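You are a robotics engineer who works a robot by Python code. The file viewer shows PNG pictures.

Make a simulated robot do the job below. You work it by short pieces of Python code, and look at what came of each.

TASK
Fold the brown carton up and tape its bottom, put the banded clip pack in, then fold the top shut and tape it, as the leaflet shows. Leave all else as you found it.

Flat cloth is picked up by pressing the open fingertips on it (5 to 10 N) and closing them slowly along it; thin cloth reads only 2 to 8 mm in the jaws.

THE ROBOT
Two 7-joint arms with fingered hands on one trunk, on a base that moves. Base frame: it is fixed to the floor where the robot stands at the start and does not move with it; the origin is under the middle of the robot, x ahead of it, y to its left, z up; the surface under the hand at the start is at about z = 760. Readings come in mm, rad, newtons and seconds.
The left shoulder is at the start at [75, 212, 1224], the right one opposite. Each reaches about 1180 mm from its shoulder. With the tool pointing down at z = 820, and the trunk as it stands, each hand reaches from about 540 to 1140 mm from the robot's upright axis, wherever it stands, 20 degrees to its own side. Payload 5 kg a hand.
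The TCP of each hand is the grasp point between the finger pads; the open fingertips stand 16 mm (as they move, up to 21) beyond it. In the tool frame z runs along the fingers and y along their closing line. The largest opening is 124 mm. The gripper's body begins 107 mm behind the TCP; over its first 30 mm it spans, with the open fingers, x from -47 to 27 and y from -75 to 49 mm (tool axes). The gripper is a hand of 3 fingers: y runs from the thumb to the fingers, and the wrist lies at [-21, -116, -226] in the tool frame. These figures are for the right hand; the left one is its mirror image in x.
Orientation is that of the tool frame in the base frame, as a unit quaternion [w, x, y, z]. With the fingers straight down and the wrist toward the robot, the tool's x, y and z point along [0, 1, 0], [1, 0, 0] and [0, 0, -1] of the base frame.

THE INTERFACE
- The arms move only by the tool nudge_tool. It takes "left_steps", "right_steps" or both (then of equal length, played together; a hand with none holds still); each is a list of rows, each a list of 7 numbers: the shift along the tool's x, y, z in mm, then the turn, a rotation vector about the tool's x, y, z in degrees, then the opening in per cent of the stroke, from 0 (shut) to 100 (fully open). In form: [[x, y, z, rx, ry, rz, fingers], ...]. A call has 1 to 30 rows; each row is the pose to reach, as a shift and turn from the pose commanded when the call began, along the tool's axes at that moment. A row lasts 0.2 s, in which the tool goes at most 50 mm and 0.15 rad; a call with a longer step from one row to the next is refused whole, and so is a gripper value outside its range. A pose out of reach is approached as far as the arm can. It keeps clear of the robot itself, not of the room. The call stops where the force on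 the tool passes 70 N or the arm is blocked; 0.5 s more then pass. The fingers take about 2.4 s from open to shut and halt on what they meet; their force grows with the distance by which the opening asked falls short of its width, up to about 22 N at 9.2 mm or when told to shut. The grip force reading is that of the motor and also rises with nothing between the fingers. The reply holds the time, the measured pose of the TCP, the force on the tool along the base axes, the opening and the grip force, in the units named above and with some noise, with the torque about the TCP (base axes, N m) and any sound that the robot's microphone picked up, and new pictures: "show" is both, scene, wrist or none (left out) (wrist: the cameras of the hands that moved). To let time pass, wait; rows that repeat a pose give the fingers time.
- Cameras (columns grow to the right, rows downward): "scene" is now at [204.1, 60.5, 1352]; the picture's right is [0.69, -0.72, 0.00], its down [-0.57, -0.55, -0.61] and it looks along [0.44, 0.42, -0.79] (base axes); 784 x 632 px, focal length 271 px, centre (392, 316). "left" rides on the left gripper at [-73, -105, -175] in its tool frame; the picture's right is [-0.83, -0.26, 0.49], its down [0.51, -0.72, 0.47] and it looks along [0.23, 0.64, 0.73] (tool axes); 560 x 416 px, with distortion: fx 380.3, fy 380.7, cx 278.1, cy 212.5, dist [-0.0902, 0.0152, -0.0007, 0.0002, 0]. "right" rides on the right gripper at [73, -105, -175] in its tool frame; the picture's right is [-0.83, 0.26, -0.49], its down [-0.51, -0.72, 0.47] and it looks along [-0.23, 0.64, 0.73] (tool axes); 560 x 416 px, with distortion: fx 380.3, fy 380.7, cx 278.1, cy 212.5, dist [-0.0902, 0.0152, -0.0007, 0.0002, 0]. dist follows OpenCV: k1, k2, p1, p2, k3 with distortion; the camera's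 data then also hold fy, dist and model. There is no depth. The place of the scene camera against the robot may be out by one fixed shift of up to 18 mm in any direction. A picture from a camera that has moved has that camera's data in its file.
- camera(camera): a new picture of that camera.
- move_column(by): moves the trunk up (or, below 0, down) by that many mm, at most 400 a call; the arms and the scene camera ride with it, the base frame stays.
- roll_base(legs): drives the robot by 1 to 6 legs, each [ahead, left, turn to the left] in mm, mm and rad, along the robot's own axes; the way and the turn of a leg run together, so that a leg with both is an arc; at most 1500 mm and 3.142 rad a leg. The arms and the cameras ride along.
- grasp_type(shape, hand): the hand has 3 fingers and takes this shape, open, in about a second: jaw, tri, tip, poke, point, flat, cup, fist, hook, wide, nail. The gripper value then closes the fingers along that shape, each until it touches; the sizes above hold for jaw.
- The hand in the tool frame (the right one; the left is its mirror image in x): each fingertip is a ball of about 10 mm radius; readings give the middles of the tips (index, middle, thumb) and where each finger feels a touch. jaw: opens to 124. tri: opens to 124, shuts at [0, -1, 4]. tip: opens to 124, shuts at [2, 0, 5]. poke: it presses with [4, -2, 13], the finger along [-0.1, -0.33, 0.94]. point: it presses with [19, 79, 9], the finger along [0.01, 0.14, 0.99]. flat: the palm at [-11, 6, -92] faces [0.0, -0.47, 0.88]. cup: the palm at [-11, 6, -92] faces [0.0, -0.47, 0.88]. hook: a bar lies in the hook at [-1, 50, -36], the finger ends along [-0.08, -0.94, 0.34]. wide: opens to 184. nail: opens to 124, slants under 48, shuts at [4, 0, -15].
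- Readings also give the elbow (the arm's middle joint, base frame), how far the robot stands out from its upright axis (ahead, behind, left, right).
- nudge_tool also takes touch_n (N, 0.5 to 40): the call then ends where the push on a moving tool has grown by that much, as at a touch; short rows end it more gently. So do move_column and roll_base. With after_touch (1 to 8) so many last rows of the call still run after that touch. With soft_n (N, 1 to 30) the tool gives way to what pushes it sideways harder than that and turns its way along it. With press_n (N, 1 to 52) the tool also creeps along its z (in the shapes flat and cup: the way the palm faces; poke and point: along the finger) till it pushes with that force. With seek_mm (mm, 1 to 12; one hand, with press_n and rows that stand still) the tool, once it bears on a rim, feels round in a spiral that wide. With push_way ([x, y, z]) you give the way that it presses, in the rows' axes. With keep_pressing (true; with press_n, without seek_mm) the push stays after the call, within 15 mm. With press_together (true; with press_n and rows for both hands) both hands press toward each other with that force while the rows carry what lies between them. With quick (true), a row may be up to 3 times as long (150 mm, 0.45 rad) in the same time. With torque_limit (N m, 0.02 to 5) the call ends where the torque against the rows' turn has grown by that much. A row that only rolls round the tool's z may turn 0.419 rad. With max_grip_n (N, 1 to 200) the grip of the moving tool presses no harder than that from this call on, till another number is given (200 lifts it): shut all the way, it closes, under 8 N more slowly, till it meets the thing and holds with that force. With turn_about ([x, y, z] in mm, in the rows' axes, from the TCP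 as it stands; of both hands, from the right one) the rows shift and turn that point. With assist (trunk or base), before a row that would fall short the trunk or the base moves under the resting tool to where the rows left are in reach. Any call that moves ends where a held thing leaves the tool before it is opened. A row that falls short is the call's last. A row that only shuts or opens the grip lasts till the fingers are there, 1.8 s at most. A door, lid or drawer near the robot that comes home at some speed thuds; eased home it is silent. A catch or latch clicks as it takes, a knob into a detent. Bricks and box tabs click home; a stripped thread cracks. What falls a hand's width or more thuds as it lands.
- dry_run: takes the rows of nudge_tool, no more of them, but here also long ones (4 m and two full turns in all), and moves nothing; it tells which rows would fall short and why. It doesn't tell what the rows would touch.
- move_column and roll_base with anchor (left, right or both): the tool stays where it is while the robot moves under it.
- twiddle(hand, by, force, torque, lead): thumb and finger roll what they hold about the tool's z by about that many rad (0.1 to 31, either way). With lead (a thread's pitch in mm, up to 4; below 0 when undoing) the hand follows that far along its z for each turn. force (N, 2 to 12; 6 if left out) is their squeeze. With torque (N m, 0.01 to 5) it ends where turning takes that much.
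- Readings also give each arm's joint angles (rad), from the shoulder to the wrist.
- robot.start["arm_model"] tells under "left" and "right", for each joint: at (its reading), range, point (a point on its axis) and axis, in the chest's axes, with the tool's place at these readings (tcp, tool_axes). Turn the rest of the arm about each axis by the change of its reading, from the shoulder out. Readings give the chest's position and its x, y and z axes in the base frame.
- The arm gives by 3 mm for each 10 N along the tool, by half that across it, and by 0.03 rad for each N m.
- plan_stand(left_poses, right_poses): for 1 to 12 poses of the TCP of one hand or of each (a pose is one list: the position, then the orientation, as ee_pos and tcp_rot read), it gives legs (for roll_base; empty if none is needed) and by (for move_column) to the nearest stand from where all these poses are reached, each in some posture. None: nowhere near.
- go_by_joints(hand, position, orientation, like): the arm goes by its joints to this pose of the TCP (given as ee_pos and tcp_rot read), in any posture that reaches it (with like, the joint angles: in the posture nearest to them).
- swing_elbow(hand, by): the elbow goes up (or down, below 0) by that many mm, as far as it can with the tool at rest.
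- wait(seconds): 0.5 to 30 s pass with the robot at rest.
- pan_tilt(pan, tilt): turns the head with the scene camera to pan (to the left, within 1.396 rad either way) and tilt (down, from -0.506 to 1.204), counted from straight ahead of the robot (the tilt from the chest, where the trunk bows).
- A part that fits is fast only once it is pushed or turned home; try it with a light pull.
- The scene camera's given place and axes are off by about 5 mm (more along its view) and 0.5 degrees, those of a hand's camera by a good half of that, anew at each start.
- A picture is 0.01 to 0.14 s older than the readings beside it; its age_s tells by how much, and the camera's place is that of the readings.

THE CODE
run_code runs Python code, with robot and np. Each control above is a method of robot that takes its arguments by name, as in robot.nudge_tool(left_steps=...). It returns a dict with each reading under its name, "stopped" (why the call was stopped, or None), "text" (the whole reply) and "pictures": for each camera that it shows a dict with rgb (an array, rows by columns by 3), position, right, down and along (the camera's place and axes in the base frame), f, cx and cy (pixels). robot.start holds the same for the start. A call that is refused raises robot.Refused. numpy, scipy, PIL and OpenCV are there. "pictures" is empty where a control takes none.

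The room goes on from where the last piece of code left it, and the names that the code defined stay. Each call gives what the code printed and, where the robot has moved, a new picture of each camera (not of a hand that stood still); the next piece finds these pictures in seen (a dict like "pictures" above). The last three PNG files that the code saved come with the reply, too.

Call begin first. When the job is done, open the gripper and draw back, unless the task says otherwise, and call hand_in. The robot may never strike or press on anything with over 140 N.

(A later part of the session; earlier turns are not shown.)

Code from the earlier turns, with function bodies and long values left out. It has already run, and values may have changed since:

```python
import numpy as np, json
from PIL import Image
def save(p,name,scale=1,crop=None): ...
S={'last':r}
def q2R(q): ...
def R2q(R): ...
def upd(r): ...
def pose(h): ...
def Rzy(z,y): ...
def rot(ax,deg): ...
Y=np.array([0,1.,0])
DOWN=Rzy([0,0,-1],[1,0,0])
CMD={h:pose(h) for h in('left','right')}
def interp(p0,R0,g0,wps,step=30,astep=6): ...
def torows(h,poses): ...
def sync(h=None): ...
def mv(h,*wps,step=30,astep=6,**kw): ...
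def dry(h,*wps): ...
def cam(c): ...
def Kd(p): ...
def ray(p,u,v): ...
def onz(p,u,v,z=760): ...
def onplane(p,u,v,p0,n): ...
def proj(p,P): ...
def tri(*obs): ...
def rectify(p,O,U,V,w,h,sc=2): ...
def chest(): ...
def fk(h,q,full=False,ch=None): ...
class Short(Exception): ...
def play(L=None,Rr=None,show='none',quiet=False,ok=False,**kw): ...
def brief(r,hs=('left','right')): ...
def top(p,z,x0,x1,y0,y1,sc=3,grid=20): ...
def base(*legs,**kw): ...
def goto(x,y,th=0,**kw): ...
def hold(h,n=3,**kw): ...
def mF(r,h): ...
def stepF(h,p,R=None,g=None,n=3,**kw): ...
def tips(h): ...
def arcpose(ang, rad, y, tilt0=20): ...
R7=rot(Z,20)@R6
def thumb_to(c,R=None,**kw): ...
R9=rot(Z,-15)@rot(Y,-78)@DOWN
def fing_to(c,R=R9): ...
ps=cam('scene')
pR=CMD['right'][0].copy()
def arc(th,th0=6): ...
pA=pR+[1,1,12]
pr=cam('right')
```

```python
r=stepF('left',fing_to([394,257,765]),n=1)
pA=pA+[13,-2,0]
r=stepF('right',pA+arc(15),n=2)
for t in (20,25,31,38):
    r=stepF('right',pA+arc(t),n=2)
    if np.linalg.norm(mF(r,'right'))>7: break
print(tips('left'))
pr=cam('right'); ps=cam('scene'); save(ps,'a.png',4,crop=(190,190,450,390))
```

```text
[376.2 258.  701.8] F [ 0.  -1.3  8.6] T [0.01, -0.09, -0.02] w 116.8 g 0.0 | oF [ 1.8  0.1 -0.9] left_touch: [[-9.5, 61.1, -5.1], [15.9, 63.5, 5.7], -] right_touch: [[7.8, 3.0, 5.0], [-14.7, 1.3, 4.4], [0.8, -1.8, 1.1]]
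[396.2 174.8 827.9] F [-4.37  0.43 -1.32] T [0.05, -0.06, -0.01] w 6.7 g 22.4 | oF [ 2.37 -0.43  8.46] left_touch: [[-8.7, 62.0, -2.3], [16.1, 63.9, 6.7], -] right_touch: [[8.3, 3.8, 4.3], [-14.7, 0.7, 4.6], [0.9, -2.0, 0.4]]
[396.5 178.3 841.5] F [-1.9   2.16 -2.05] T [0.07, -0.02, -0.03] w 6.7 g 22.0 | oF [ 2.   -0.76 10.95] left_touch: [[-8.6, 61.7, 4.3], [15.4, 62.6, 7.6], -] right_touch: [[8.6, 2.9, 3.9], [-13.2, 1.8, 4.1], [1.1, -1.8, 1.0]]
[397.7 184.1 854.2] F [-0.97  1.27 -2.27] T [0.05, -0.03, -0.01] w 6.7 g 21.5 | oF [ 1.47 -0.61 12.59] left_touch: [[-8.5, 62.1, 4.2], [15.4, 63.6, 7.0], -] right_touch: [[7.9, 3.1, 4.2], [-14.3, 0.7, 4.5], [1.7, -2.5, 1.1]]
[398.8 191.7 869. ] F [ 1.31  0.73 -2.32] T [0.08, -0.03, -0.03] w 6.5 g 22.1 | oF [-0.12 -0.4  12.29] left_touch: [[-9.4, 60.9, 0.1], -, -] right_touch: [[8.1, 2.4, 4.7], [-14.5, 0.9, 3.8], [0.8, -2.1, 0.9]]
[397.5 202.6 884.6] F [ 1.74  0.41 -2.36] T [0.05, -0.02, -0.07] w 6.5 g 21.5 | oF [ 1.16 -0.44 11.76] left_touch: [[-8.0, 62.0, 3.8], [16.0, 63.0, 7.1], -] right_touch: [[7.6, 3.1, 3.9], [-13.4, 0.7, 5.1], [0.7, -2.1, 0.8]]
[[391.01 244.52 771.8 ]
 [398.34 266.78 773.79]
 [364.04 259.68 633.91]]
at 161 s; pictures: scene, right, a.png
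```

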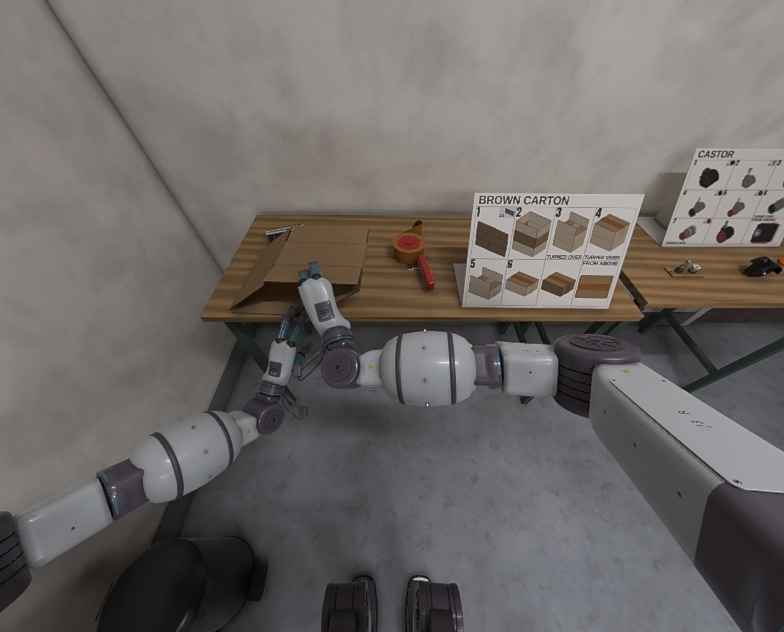

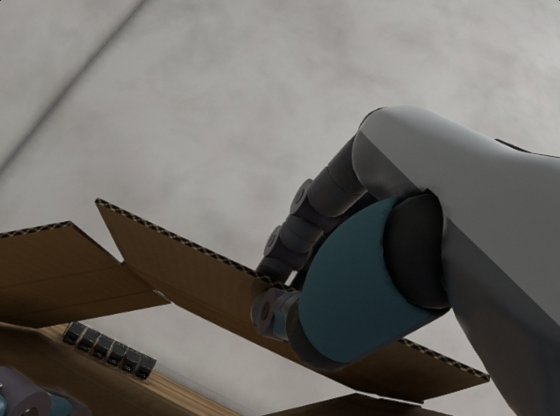

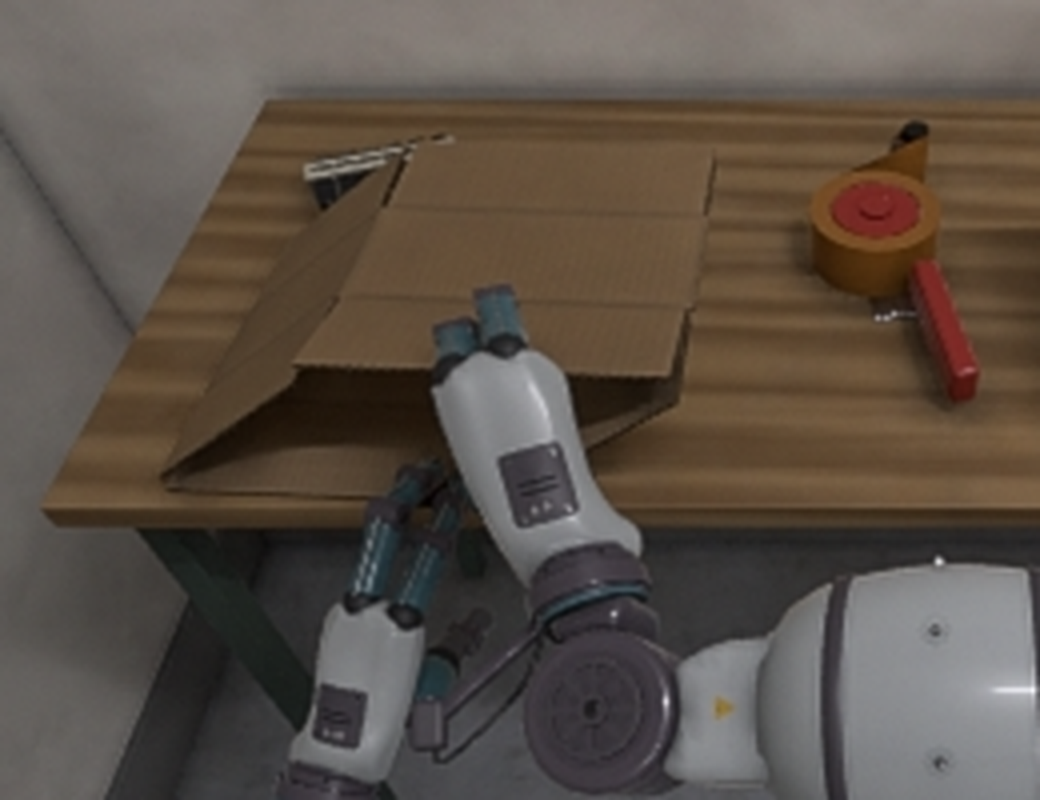

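```python
for t in (46,54,62,70,78,86,94):
    r=stepF('right',pA+arc(t),n=2)
    if np.linalg.norm(mF(r,'right'))>7: break
print(tips('left'))
ps=cam('scene'); save(ps,'a.png',4,crop=(170,170,430,370))
```

```text
[398.  216.8 901.3] F [ 1.56  0.11 -2.28] T [0.06, -0.04, -0.02] w 6.5 g 21.9 | oF [ 0.76  0.05 11.98] left_touch: [[-8.5, 62.4, 3.1], -, -] right_touch: [[8.0, 3.5, 3.9], [-13.6, 1.0, 4.7], [0.3, -2.1, 1.2]]
[400.4 234.  916.5] F [ 1.21 -0.42 -2.23] T [0.09, -0.04, -0.03] w 6.5 g 22.6 | oF [ 0.98 -0.03 12.04] left_touch: [[-8.9, 62.7, 3.4], -, -] right_touch: [[8.6, 3.5, 4.6], [-13.9, 1.3, 4.6], [-0.3, -1.6, 1.8]]
[396.9 252.  929.6] F [ 1.27 -0.41 -2.36] T [0.08, -0.07, -0.03] w 5.0 g 21.9 | oF [ 0.09 -0.44 12.06] left_touch: [[-8.8, 61.8, 2.9], -, -] right_touch: [[8.2, 2.9, 5.3], [-15.3, 0.7, 4.9], [0.1, -0.7, 1.3]]
[397.3 271.5 939.8] F [ 1.17 -0.67 -2.18] T [0.11, -0.05, -0.02] w 5.0 g 21.5 | oF [ 0.35 -0.22 11.71] left_touch: [[-8.5, 62.0, 3.3], -, -] right_touch: [[8.0, 3.0, 5.0], [-14.9, 0.5, 5.0], [0.3, -1.0, 1.6]]
[397.4 294.9 944.8] F [ 1.1  -0.45 -2.12] T [0.07, -0.04, -0.01] w 5.0 g 22.2 | oF [ 0.2   0.16 11.92] left_touch: [[-9.5, 60.9, 0.7], -, -] right_touch: [[7.4, 2.5, 3.8], [-15.7, 2.8, 5.6], [0.0, -1.1, 0.8]]
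[395.9 317.4 948.2] F [ 1.46 -0.83 -1.86] T [0.08, -0.01, -0.01] w 5.0 g 22.1 | oF [ 0.1   0.16 12.05] left_touch: [[-8.9, 60.7, 0.4], -, -] right_touch: [[8.0, 2.8, 5.1], [-15.5, 2.5, 5.3], [0.1, -1.0, 1.3]]
[397.  340.1 947.3] F [ 1.44 -1.12 -1.2 ] T [0.09, -0.07, 0.0] w 5.0 g 21.5 | oF [ 0.27  0.01 11.71] left_touch: [[-8.9, 60.0, -1.7], -, -] right_touch: [[8.1, 3.0, 5.0], [-16.3, 1.2, 5.5], [0.4, -1.4, 0.7]]
[[393.17 243.34 770.94]
 [399.28 266.35 773.6 ]
 [365.11 259.1  633.7 ]]
at 173 s; pictures: scene, right, a.png
```

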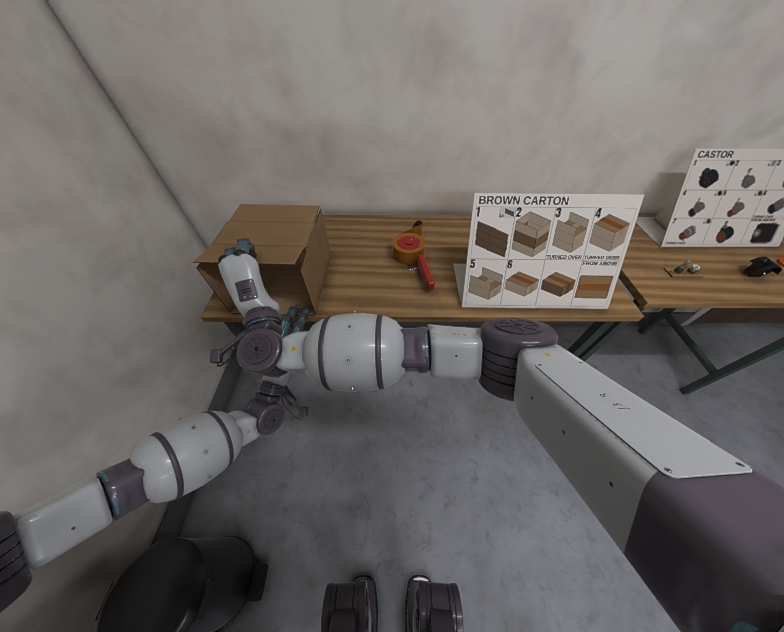

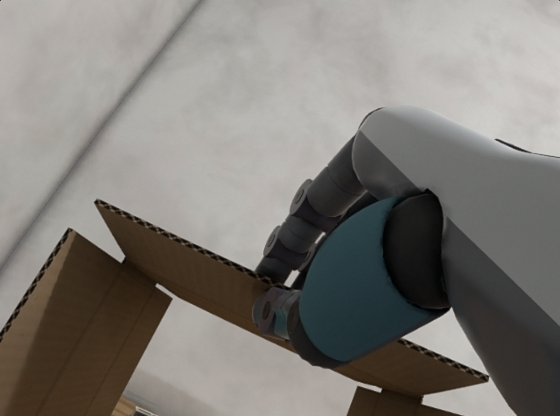

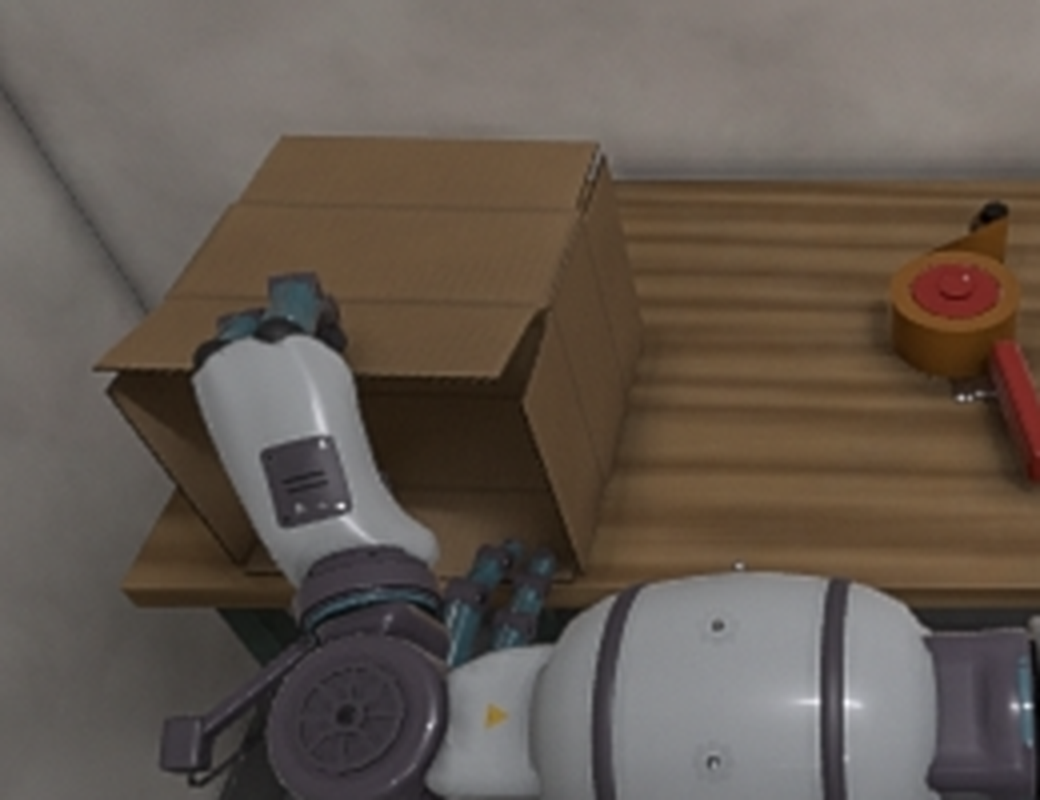

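```python
def tang(t): a=np.radians(t); return np.array([0,np.sin(a),np.cos(a)])
for t in (102,110,118,110,102,94,86):
    r=stepF('right',pA+arc(t),n=4); print('   ',t,round(float(mF(r,'right')@tang(t)),2))
    if np.linalg.norm(mF(r,'right'))>7: break
ps=cam('scene'); save(ps,'a.png',4,crop=(170,170,430,370))
```

```text
[396.6 360.8 943.9] F [ 1.29 -0.81 -0.51] T [0.1, -0.08, 0.0] w 5.1 g 22.5 | oF [-0.19  0.43 11.87] left_touch: [[-8.4, 59.0, -0.7], -, -] right_touch: [[7.5, 3.0, 5.4], [-14.9, 2.0, 5.7], [-0.1, -2.4, 1.5]]
    102 -0.69
[396.6 382.1 939.5] F [ 1.39 -1.05 -0.41] T [0.08, -0.12, 0.04] w 6.1 g 21.8 | oF [-0.19  0.31 11.7 ] left_touch: [[-8.9, 59.5, -1.0], -, -] right_touch: [[7.5, 2.8, 5.6], [-16.3, 1.9, 5.2], [0.7, -2.2, -0.9]]
    110 -0.85
[396.5 402.1 930. ] F [ 1.11 -0.27  0.87] T [0.04, -0.12, 0.01] w 6.5 g 21.5 | oF [-0.15  0.35 12.21] left_touch: [[-8.2, 61.0, 3.0], -, -] right_touch: [[7.7, 3.1, 4.9], [-15.5, 1.7, 4.9], [0.7, -1.6, 0.5]]
    118 -0.65
[396.8 384.  939.1] F [ 0.99 -0.73 -1.19] T [0.08, -0.07, 0.05] w 6.5 g 21.7 | oF [ 0.15  0.07 11.91] left_touch: [[-8.3, 60.5, 2.8], -, -] right_touch: [[7.5, 2.8, 4.6], [-15.9, 2.5, 5.2], [0.2, -2.0, -0.7]]
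    110 -0.28
[396.5 362.8 945.3] F [ 0.96 -0.61 -1.48] T [0.08, -0.02, 0.04] w 6.5 g 22.1 | oF [-0.48  0.65 12.23] left_touch: [[-9.0, 60.6, 1.2], -, -] right_touch: [[8.3, 2.9, 5.7], [-15.5, 1.5, 4.7], [-0.5, -2.1, 0.3]]
    102 -0.29
[397.8 339.5 949.5] F [ 0.58 -0.33 -2.04] T [0.07, -0.02, -0.03] w 5.1 g 22.3 | oF [-0.06  0.04 11.74] left_touch: [[-9.1, 60.5, 0.9], -, -] right_touch: [[7.6, 3.1, 5.3], [-14.4, 2.2, 4.6], [0.1, -1.9, 0.6]]
    94 -0.19
[396.5 316.7 949.1] F [ 1.23 -0.2  -2.15] T [0.07, -0.02, 0.01] w 5.1 g 21.8 | oF [-0.88  0.41 11.87] left_touch: [[-8.3, 61.3, 0.7], -, -] right_touch: [[7.9, 2.5, 4.6], [-14.2, 1.9, 5.6], [0.8, -2.2, 1.9]]
    86 -0.35
at 186 s; pictures: scene, right, a.png
```

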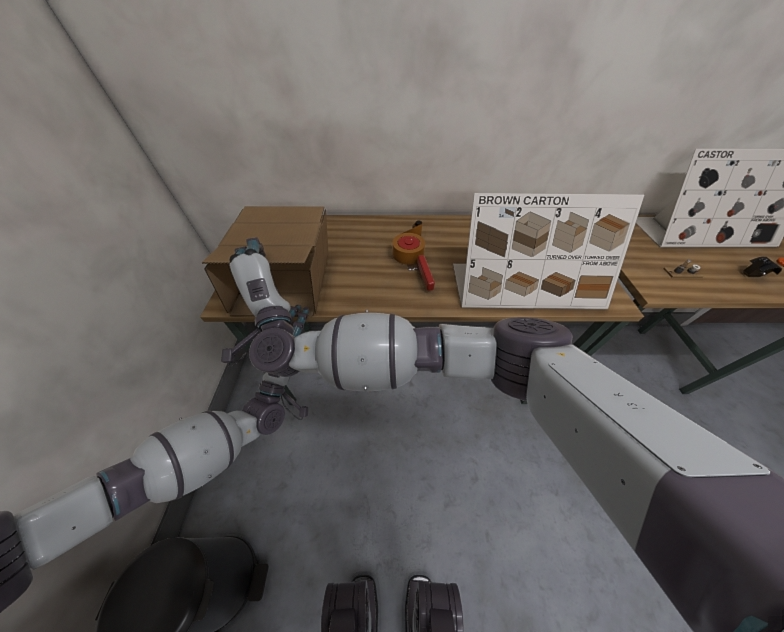

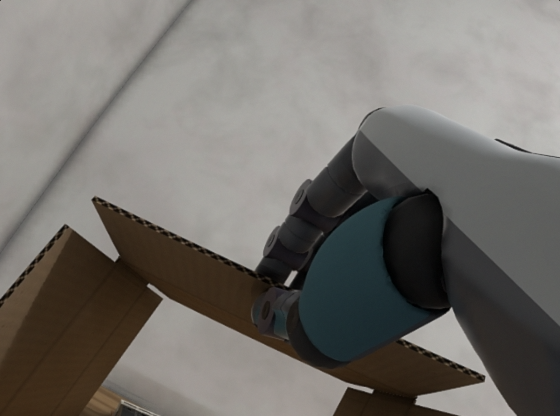

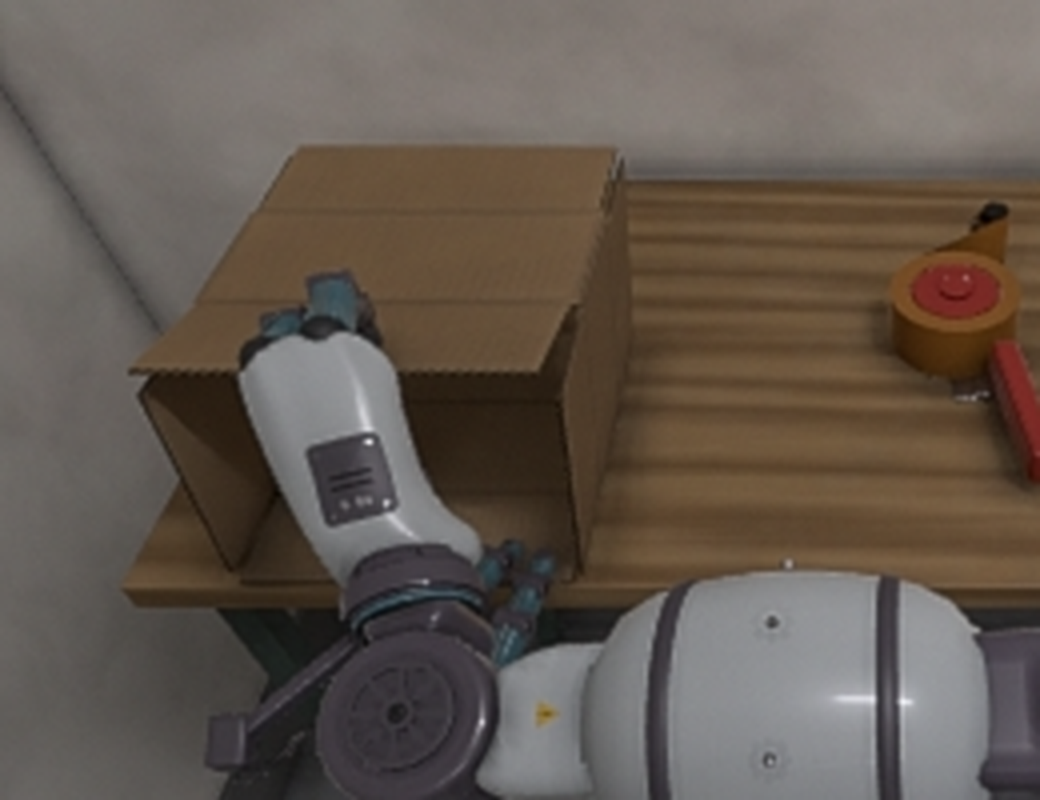

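```python
dry('right',(pA+arc(120),R7),(pA+arc(142),R7))
r=mv('right',*[(pA+arc(t),None) for t in (94,102,110,118)],quiet=True)
for t in (126,133,140,130,120,110,100,90,82):
    r=stepF('right',pA+arc(t),n=5); print('   ',t,round(float(mF(r,'right')@tang(t)),2))
    if np.linalg.norm(mF(r,'right'))>7: break
ps=cam('scene'); save(ps,'a.png',4,crop=(170,170,430,370))
```

```text
every row is in reach
right fingertips at the last pose, as now bent (base frame): [[400.0, 464.0, 895.0], [408.0, 442.0, 894.0], [396.0, 455.0, 878.0]]
[396.  421.5 919.2] F [-2.57  1.04  2.58] T [0.03, -0.13, 0.06] w 5.9 g 22.5 | oF [ 0.34 -0.18 11.69] left_touch: [[-8.0, 60.5, 2.7], -, -] right_touch: [[7.3, 3.0, 5.3], [-14.9, 3.0, 5.9], [1.1, -1.8, -0.4]]
    126 -0.68
[396.7 436.7 906.8] F [-2.15  1.17  2.81] T [0.01, -0.16, 0.03] w 6.0 g 21.8 | oF [ 0.54  0.54 11.59] left_touch: [[-8.7, 60.4, 0.5], -, -] right_touch: [[8.3, 2.9, 4.8], [-16.2, 3.0, 6.8], [1.3, -1.9, 0.6]]
    133 -1.06
[395.8 451.2 893.8] F [-1.62  2.6   4.09] T [-0.02, -0.26, 0.02] w 6.2 g 22.2 | oF [ 0.98 -0.15 12.09] left_touch: [[-7.5, 60.7, 2.5], -, -] right_touch: [[8.6, 2.5, 6.3], [-18.4, 5.1, 9.7], [1.0, -2.3, -0.1]]
    140 -1.46
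[397.7 430.6 911.3] F [-1.96  0.42  1.27] T [0.06, -0.14, 0.03] w 6.2 g 21.8 | oF [ 0.16  0.38 12.22] left_touch: [[-9.1, 61.0, 1.7], -, -] right_touch: [[7.8, 3.7, 4.9], [-14.6, 2.8, 6.1], [1.0, -2.4, -0.2]]
    130 -0.49
[397.5 407.2 926.3] F [-1.48 -0.13  0.88] T [0.08, -0.08, 0.04] w 6.1 g 22.0 | oF [ 0.86 -0.11 11.9 ] left_touch: [[-9.1, 60.8, 2.3], -, -] right_touch: [[9.0, 2.6, 4.6], [-16.5, 1.9, 5.2], [1.1, -2.2, -0.5]]
    120 -0.55
[396.6 382.1 937.3] F [-0.48 -0.21 -0.42] T [0.09, -0.07, 0.0] w 5.8 g 21.8 | oF [ 0.46 -0.19 11.69] left_touch: [[-9.5, 61.4, 2.8], -, -] right_touch: [[8.5, 2.7, 5.5], [-14.9, 2.4, 4.8], [1.4, -2.8, -0.3]]
    110 -0.05
[397.6 359.2 946.8] F [ 0.52  0.05 -1.09] T [0.03, -0.04, -0.04] w 5.1 g 22.1 | oF [-0.11 -0.47 11.55] left_touch: [[-9.7, 60.1, 0.1], -, -] right_touch: [[9.5, 2.9, 5.0], [-16.2, 2.0, 5.1], [0.9, -2.7, 0.5]]
    100 0.24
[397.9 328.4 949. ] F [ 0.65  0.54 -2.06] T [0.04, -0.02, 0.02] w 5.1 g 22.2 | oF [-0.72  0.07 11.94] left_touch: [[-7.8, 62.1, 3.3], -, -] right_touch: [[9.3, 2.4, 4.3], [-16.0, 2.2, 4.8], [1.6, -2.6, 1.1]]
    90 0.54
[398.8 305.5 946.7] F [ 0.16  0.33 -1.24] T [0.09, -0.02, -0.01] w 5.1 g 22.0 | oF [-0.5  -0.29 12.1 ] left_touch: [[-9.0, 60.8, 0.9], -, -] right_touch: [[8.8, 3.1, 4.7], [-15.0, 2.3, 5.3], [1.2, -2.0, 1.6]]
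    82 0.15
at 206 s; pictures: scene, right, a.png
```

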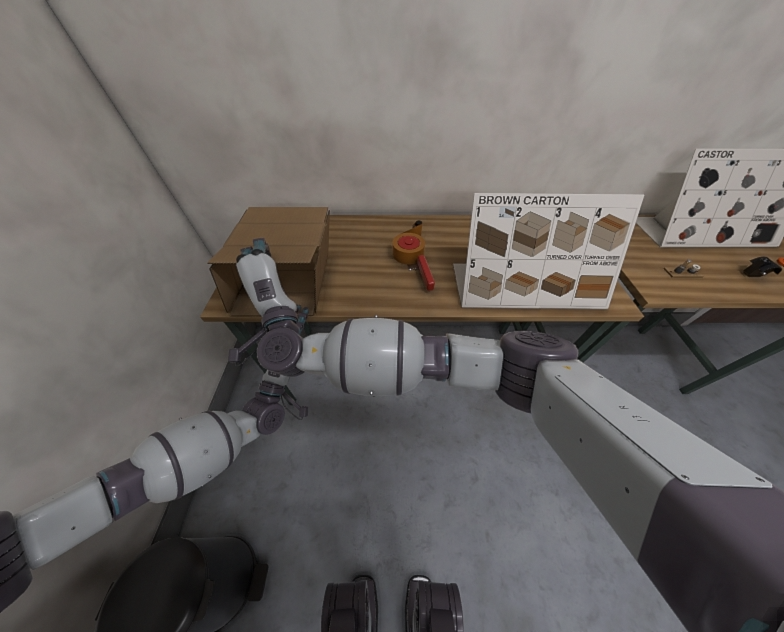

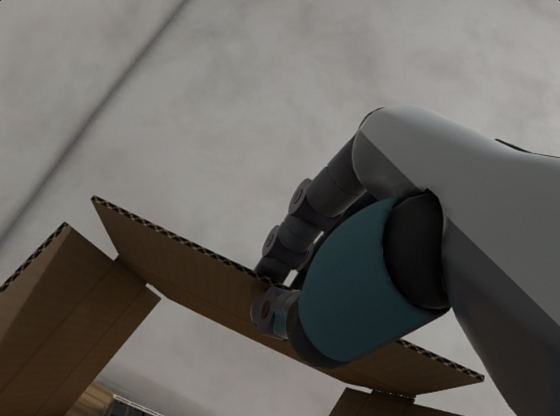

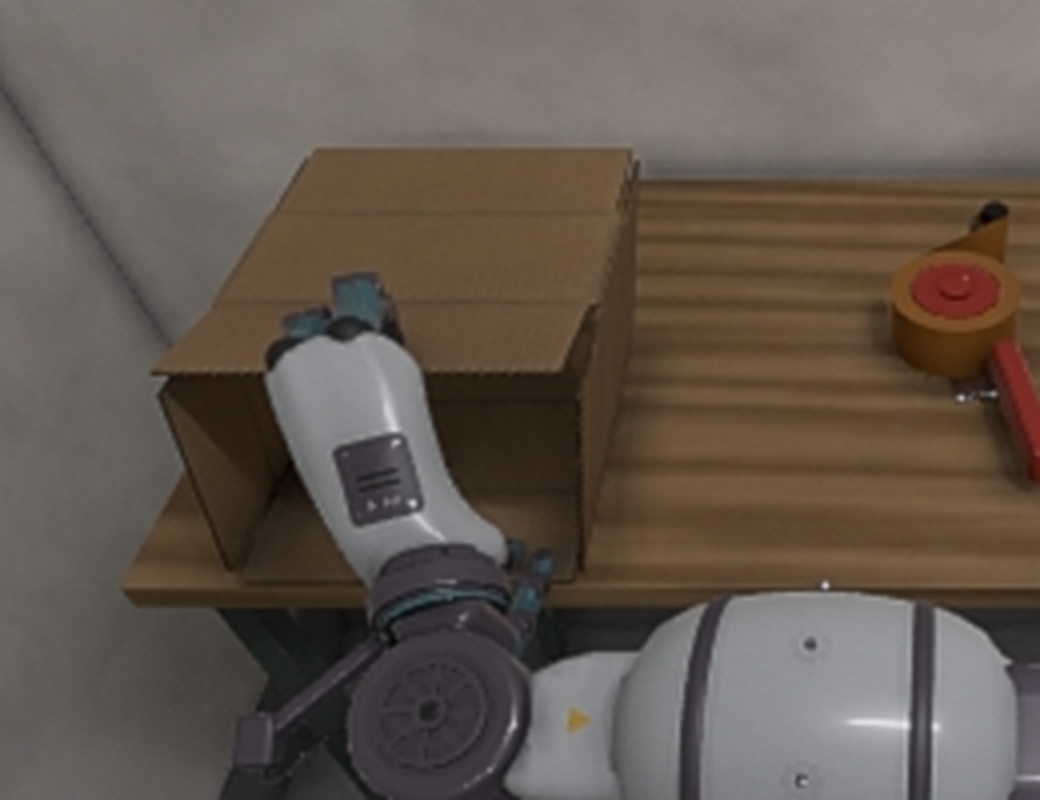

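```python
for t in (82,72,62,72,82,90,98,106,98,90):
    r=stepF('right',pA+arc(t),n=12); print('   ',t,round(float(mF(r,'right')@tang(t)),2))
```

```text
[398.7 305.5 946.7] F [ 0.15  0.62 -1.32] T [0.03, -0.09, -0.02] w 5.1 g 22.0 | oF [-0.12 -0.1  11.73] left_touch: [[-9.1, 60.9, 2.3], -, -] right_touch: [[9.9, 2.7, 5.1], [-14.2, 1.5, 4.5], [0.6, -2.2, 0.8]]
    82 0.43
[398.6 276.3 940.3] F [ 0.93  1.18 -2.43] T [0.05, -0.06, 0.03] w 5.1 g 21.6 | oF [-0.31 -0.28 11.74] left_touch: [[-9.0, 59.9, -2.4], -, -] right_touch: [[8.1, 2.9, 4.9], [-15.1, 1.9, 4.9], [0.2, -1.0, 1.2]]
    72 0.37
[399.3 252.1 929.6] F [ 0.99  2.14 -2.64] T [0.09, -0.02, 0.05] w 5.1 g 22.6 | oF [-0.2  -0.57 12.2 ] left_touch: [[-10.0, 62.4, 2.8], -, -] right_touch: [[9.5, 2.8, 5.2], [-15.0, 1.5, 3.6], [-0.4, -1.4, 0.4]]
    62 0.65
[399.3 278.3 941.1] F [ 0.93  0.99 -1.92] T [0.03, -0.05, 0.03] w 5.1 g 22.4 | oF [-0.09 -0.38 11.83] left_touch: [[-8.5, 60.6, 1.5], -, -] right_touch: [[7.9, 3.4, 5.4], [-15.0, 0.4, 3.7], [1.1, -3.0, 2.1]]
    72 0.35
[399.1 306.5 948.9] F [-0.42  0.32 -0.64] T [0.04, -0.06, -0.05] w 6.1 g 22.6 | oF [ 0.18 -0.14 11.81] left_touch: [[-8.2, 62.0, 3.5], -, -] right_touch: [[9.1, 3.6, 3.8], [-13.4, 2.3, 4.6], [0.6, -2.0, 0.5]]
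    82 0.23
[399.2 327.2 949.3] F [-0.41 -0.1  -0.88] T [0.04, -0.1, -0.02] w 4.6 g 22.0 | oF [ 0.29 -0.15 11.71] left_touch: [[-9.2, 61.0, 3.4], -, -] right_touch: [[9.3, 2.8, 4.8], [-14.7, 3.1, 5.5], [1.0, -0.6, 1.1]]
    90 -0.1
[399.3 347.6 946.1] F [-1.78 -0.01  0.73] T [0.02, -0.11, -0.06] w 4.7 g 22.2 | oF [ 0.35 -0.02 11.86] left_touch: [[-7.8, 60.6, 3.3], -, -] right_touch: [[9.5, 3.3, 4.6], [-15.5, 2.5, 4.5], [0.6, -1.6, 1.1]]
    98 -0.11
[398.5 374.4 944.6] F [-0.26 -0.36 -0.84] T [0.03, -0.11, -0.07] w 4.7 g 22.2 | oF [ 0.13 -0.23 11.84] left_touch: [[-7.9, 61.5, 2.8], -, -] right_touch: [[9.4, 2.5, 5.1], [-15.0, 2.0, 4.8], [0.9, -1.4, 1.5]]
    106 -0.11
[396.4 352.6 946.4] F [-0.08 -0.35 -0.21] T [0.01, -0.09, 0.0] w 4.7 g 22.4 | oF [ 0.17 -0.11 11.98] left_touch: [[-9.6, 60.7, 0.8], -, -] right_touch: [[9.0, 2.5, 5.1], [-14.8, 0.9, 5.6], [0.8, -2.2, 0.5]]
    98 -0.32
[397.7 330.8 948.2] F [ 0.2  -0.06 -1.35] T [0.01, -0.08, 0.04] w 4.7 g 21.5 | oF [ 0.04 -0.17 12.1 ] left_touch: [[-9.1, 59.7, -2.4], -, -] right_touch: [[9.7, 3.5, 5.3], [-14.6, 1.1, 4.4], [1.4, -1.8, 1.6]]
    90 -0.06
at 240 s; pictures: scene, right
```

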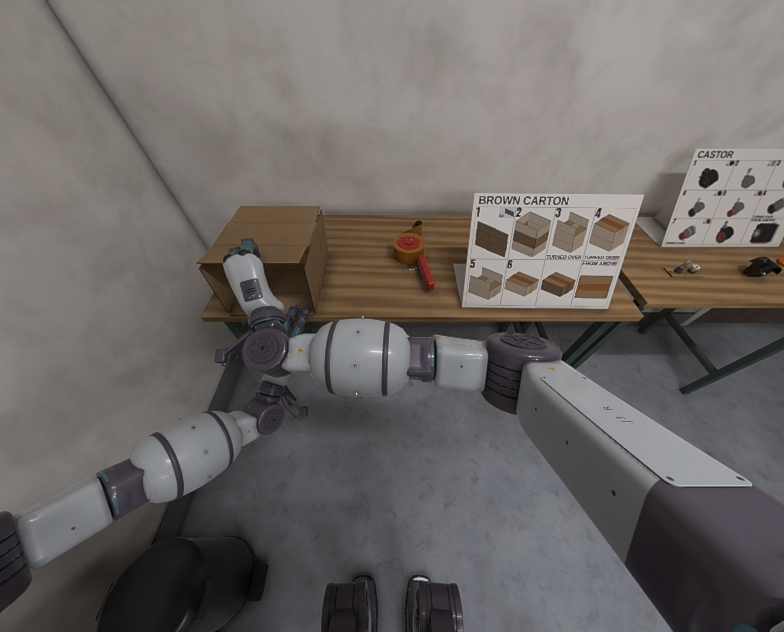

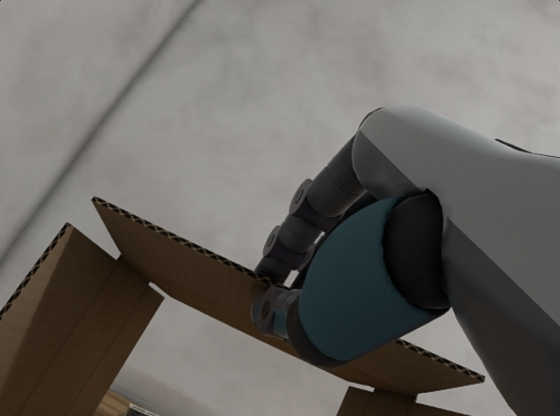

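```python
r=stepF('left',fing_to([394,257,785]),n=1)
r=mv('left',(fing_to([300,300,790]),R9),([220,420,760],R9),([180,560,900],rot(Y,-35)@DOWN),quiet=True)
brief(r); print(r['stands out'])
r=goto(-180,20,anchor='right'); brief(r); print(r['stands out'])
save(S['pic_scene'],'a.png',2)
```

```text
[375.6 256.6 718.9] F [-0.2  0.3  0.2] T [-0.03, 0.01, 0.05] w 116.1 g 0.0 | oF [ 0.3 -0.7 -0.1] right_touch: [[8.5, 3.2, 4.9], [-14.5, 1.3, 5.6], [0.8, -1.9, 1.3]]
t 246.7 stopped: None
  left p [178.5, 560.8, 899.1] z [ 0.57  0.   -0.82] y [0.82 0.   0.57] F [1.1, 0.4, 0.1] T [-0.03, -0.03, 0.03] w 118.8 g 0.1 el [-241.9, 658.6, 1405.9]
  right p [397.0, 332.4, 946.4] z [ 0.89  0.32 -0.34] y [0.32 0.12 0.94] F [0.4, 0.8, -0.1] T [0.04, -0.11, -0.02] w 5.3 g 21.9 el [121.4, -213.8, 938.7]
   | right_touch: [[9.9, 3.5, 4.7], [-14.8, 2.0, 4.6], [0.9, -1.8, 1.1]]
[757.0, 262.0, 739.0, 292.0]
base [-181.6, 16.6, 0.003] None
t 250.3 stopped: None
  left p [328.0, 580.9, 898.9] z [ 0.58  0.   -0.82] y [0.82 0.   0.58] F [1.0, -0.6, 1.3] T [-0.01, 0.0, 0.01] w 118.8 g 0.1 el [-91.1, 678.7, 1407.5]
  right p [394.2, 327.3, 947.4] z [ 0.88  0.32 -0.34] y [0.32 0.12 0.94] F [0.3, -0.9, 0.1] T [0.05, -0.11, -0.03] w 5.2 g 22.3 el [234.1, -214.5, 894.8]
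   | right_touch: [[8.2, 3.0, 4.7], [-14.5, 2.6, 5.4], [1.2, -1.7, 1.2]]
[603.0, 262.0, 737.0, 307.0]
at 250 s; pictures: scene, right, left, a.png
```

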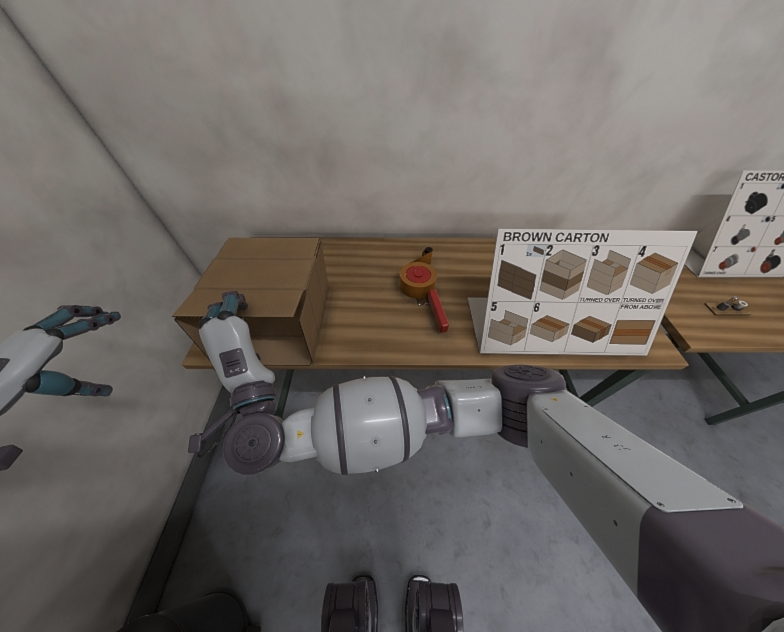

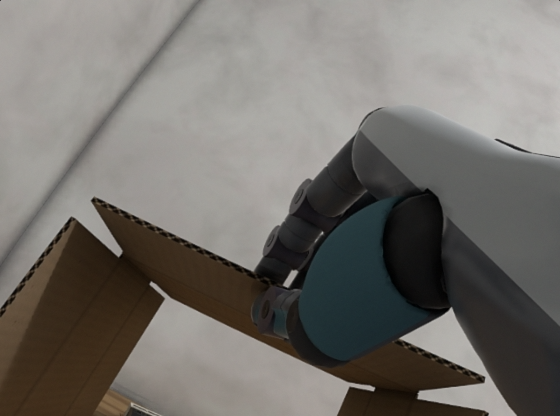

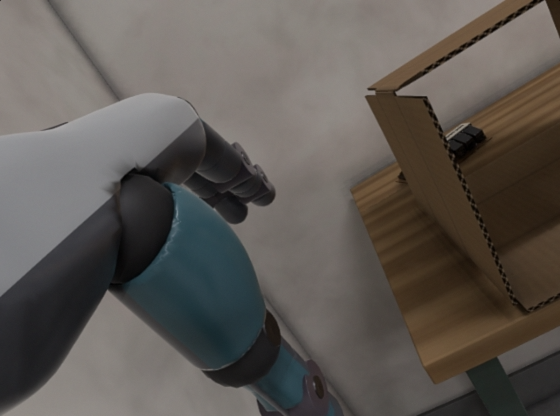

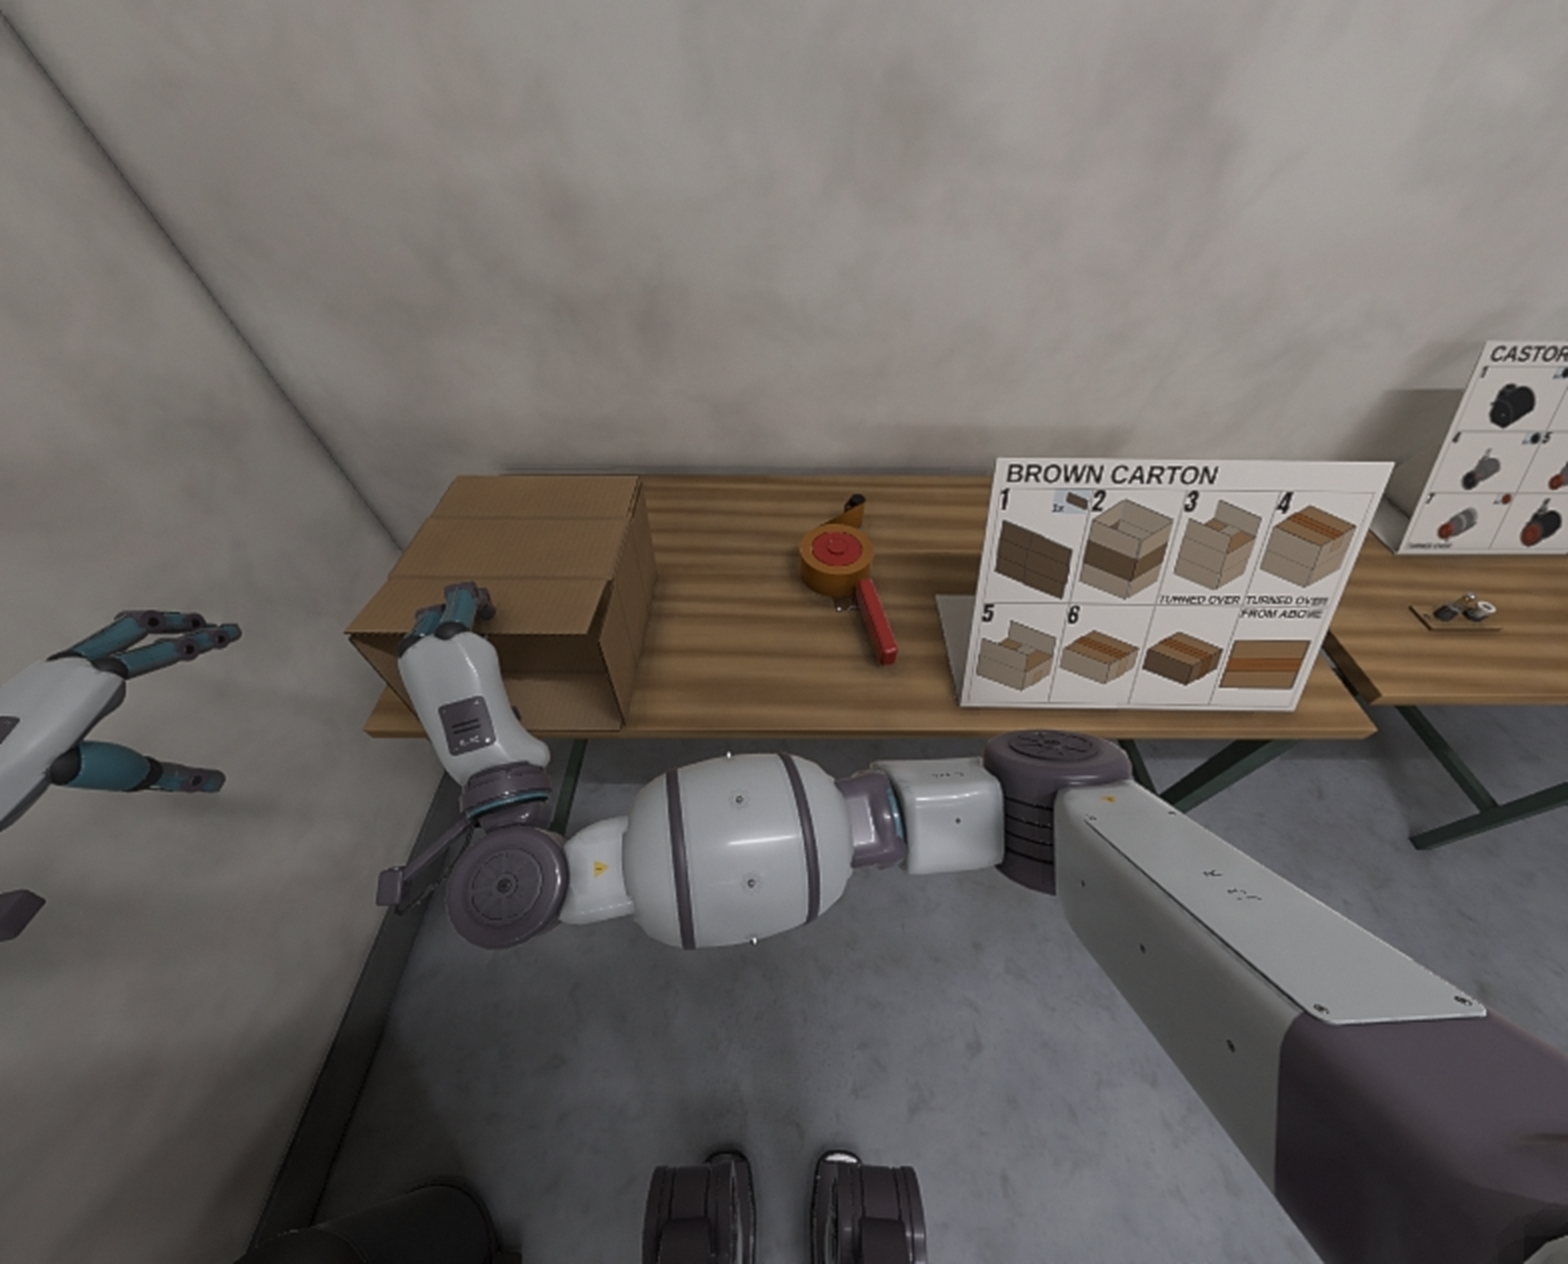

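```python
pT,RT=CMD['right']; pT=pT.copy(); E0=np.array([659,pT[1],760.]); rel=pT-E0
def tipw(a,E): 
    Q=rot(Y,a); return (np.array(E)+Q@rel,Q@RT)
E1=np.array([560,pT[1],760.]); E2=np.array([458,pT[1]-135,760.])
dry('right',tipw(25,(E0+E1)/2),tipw(50,E1),tipw(50,E2),tipw(70,E2),tipw(90,E2))
r=mv('right',*[tipw(a,E0+(E1-E0)*a/50) for a in range(5,51,5)],step=15,astep=3,show='wrist')
save(cam('scene'),'a.png',3,crop=(120,120,480,420))
```

```text
every row is in reach
right fingertips at the last pose, as now bent (base frame): [[652.0, 203.0, 1022.0], [651.0, 182.0, 1013.0], [634.0, 194.0, 1026.0]]
t 254.8 stopped: None
  right p [530.2, 329.3, 1083.9] z [ 0.3   0.32 -0.9 ] y [0.93 0.12 0.36] F [0.2, -0.7, -2.1] T [0.01, -0.03, 0.04] w 5.2 g 21.4 el [315.7, -151.3, 1006.3]
   | right_touch: [[7.8, 2.9, 4.2], [-15.2, 1.8, 3.9], [1.5, -1.4, 1.5]]
at 255 s; pictures: scene, right, a.png
```

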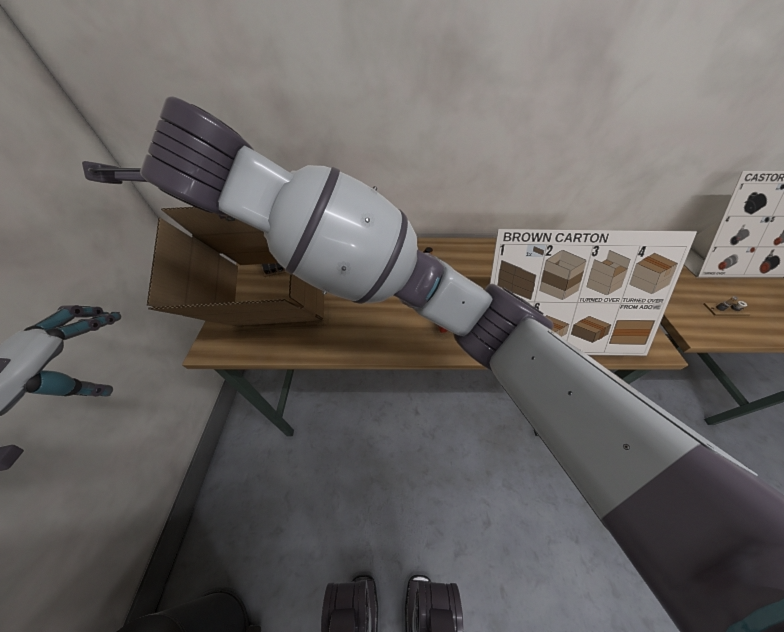

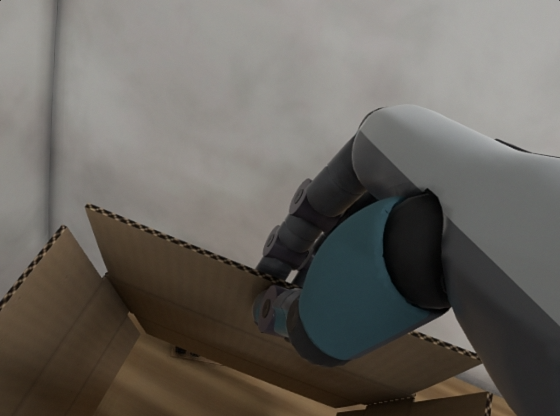

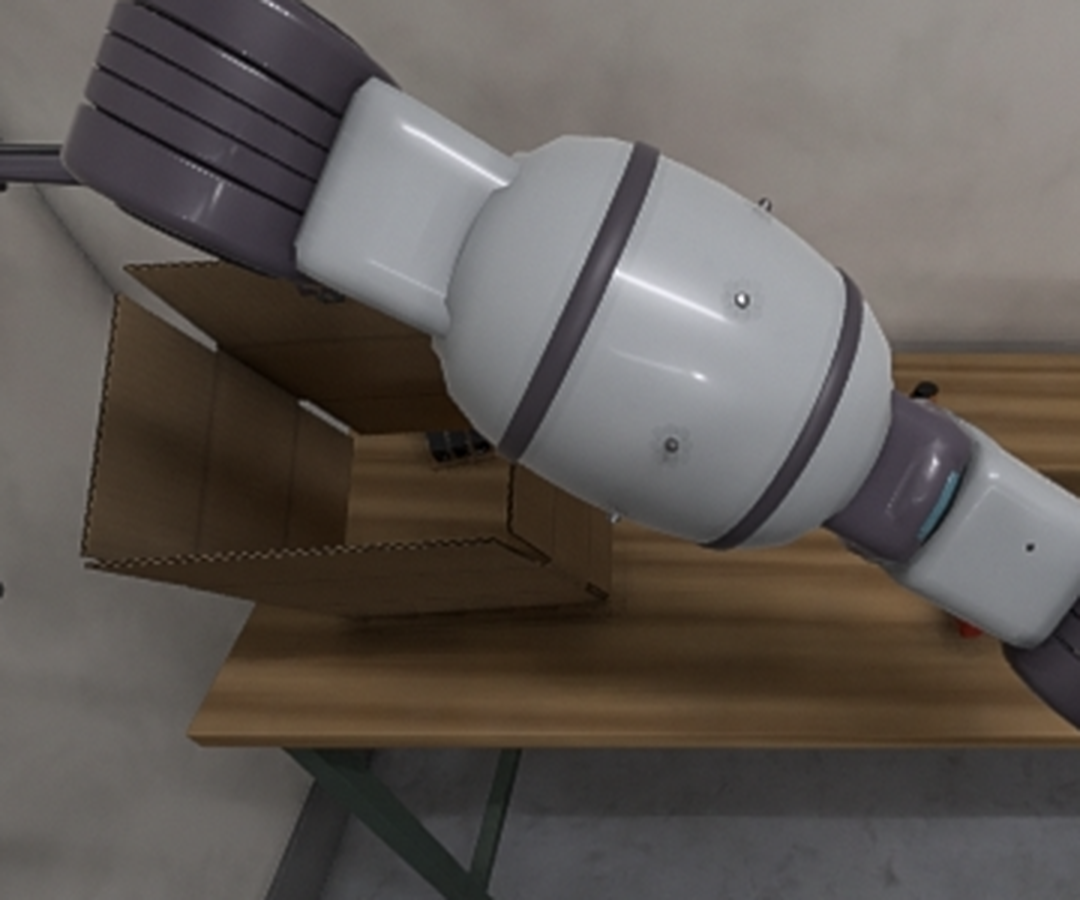

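```python
def elbow(h,by):
    r=upd(robot.swing_elbow(hand=h,by=by)); print('elbow',r[h+'_elbow'],r['stopped'],r['stands out']); return r
elbow('right',100)
up=np.array([0,0,15.])
r=mv('right',tipw(50,E1+up),tipw(52,E2+up+[10,0,0]),tipw(56,E2+[5,0,0]),step=15,astep=3)
r=mv('right',*[tipw(a,E2) for a in range(60,81,5)],step=10,astep=3,show='wrist')
save(cam('scene'),'a.png',3,crop=(120,120,480,420)); pl=cam('left')
```

```text
elbow [354.8, -196.7, 1095.2] None [767.0, 262.0, 737.0, 296.0]
t 260.0 stopped: None
  right p [468.0, 194.4, 1083.8] z [ 0.21  0.32 -0.92] y [0.96 0.11 0.26] F [1.1, 0.3, -1.4] T [0.02, -0.05, 0.0] w 4.4 g 22.1 el [327.0, -317.1, 1080.5]
   | right_touch: [[6.6, 3.3, 4.5], [-13.8, 1.9, 4.4], [0.8, 0.1, 2.5]]
t 263.4 stopped: None
  right p [593.8, 194.3, 1053.1] z [-0.18  0.32 -0.93] y [ 0.98  0.12 -0.15] F [0.1, -0.8, -0.6] T [0.03, -0.1, 0.01] w 5.1 g 21.9 el [345.5, -273.6, 1093.2]
   | right_touch: [[9.3, 2.4, 4.8], [-15.7, 1.7, 4.0], [1.1, -2.4, 1.4]]
at 263 s; pictures: scene, right, a.png
```

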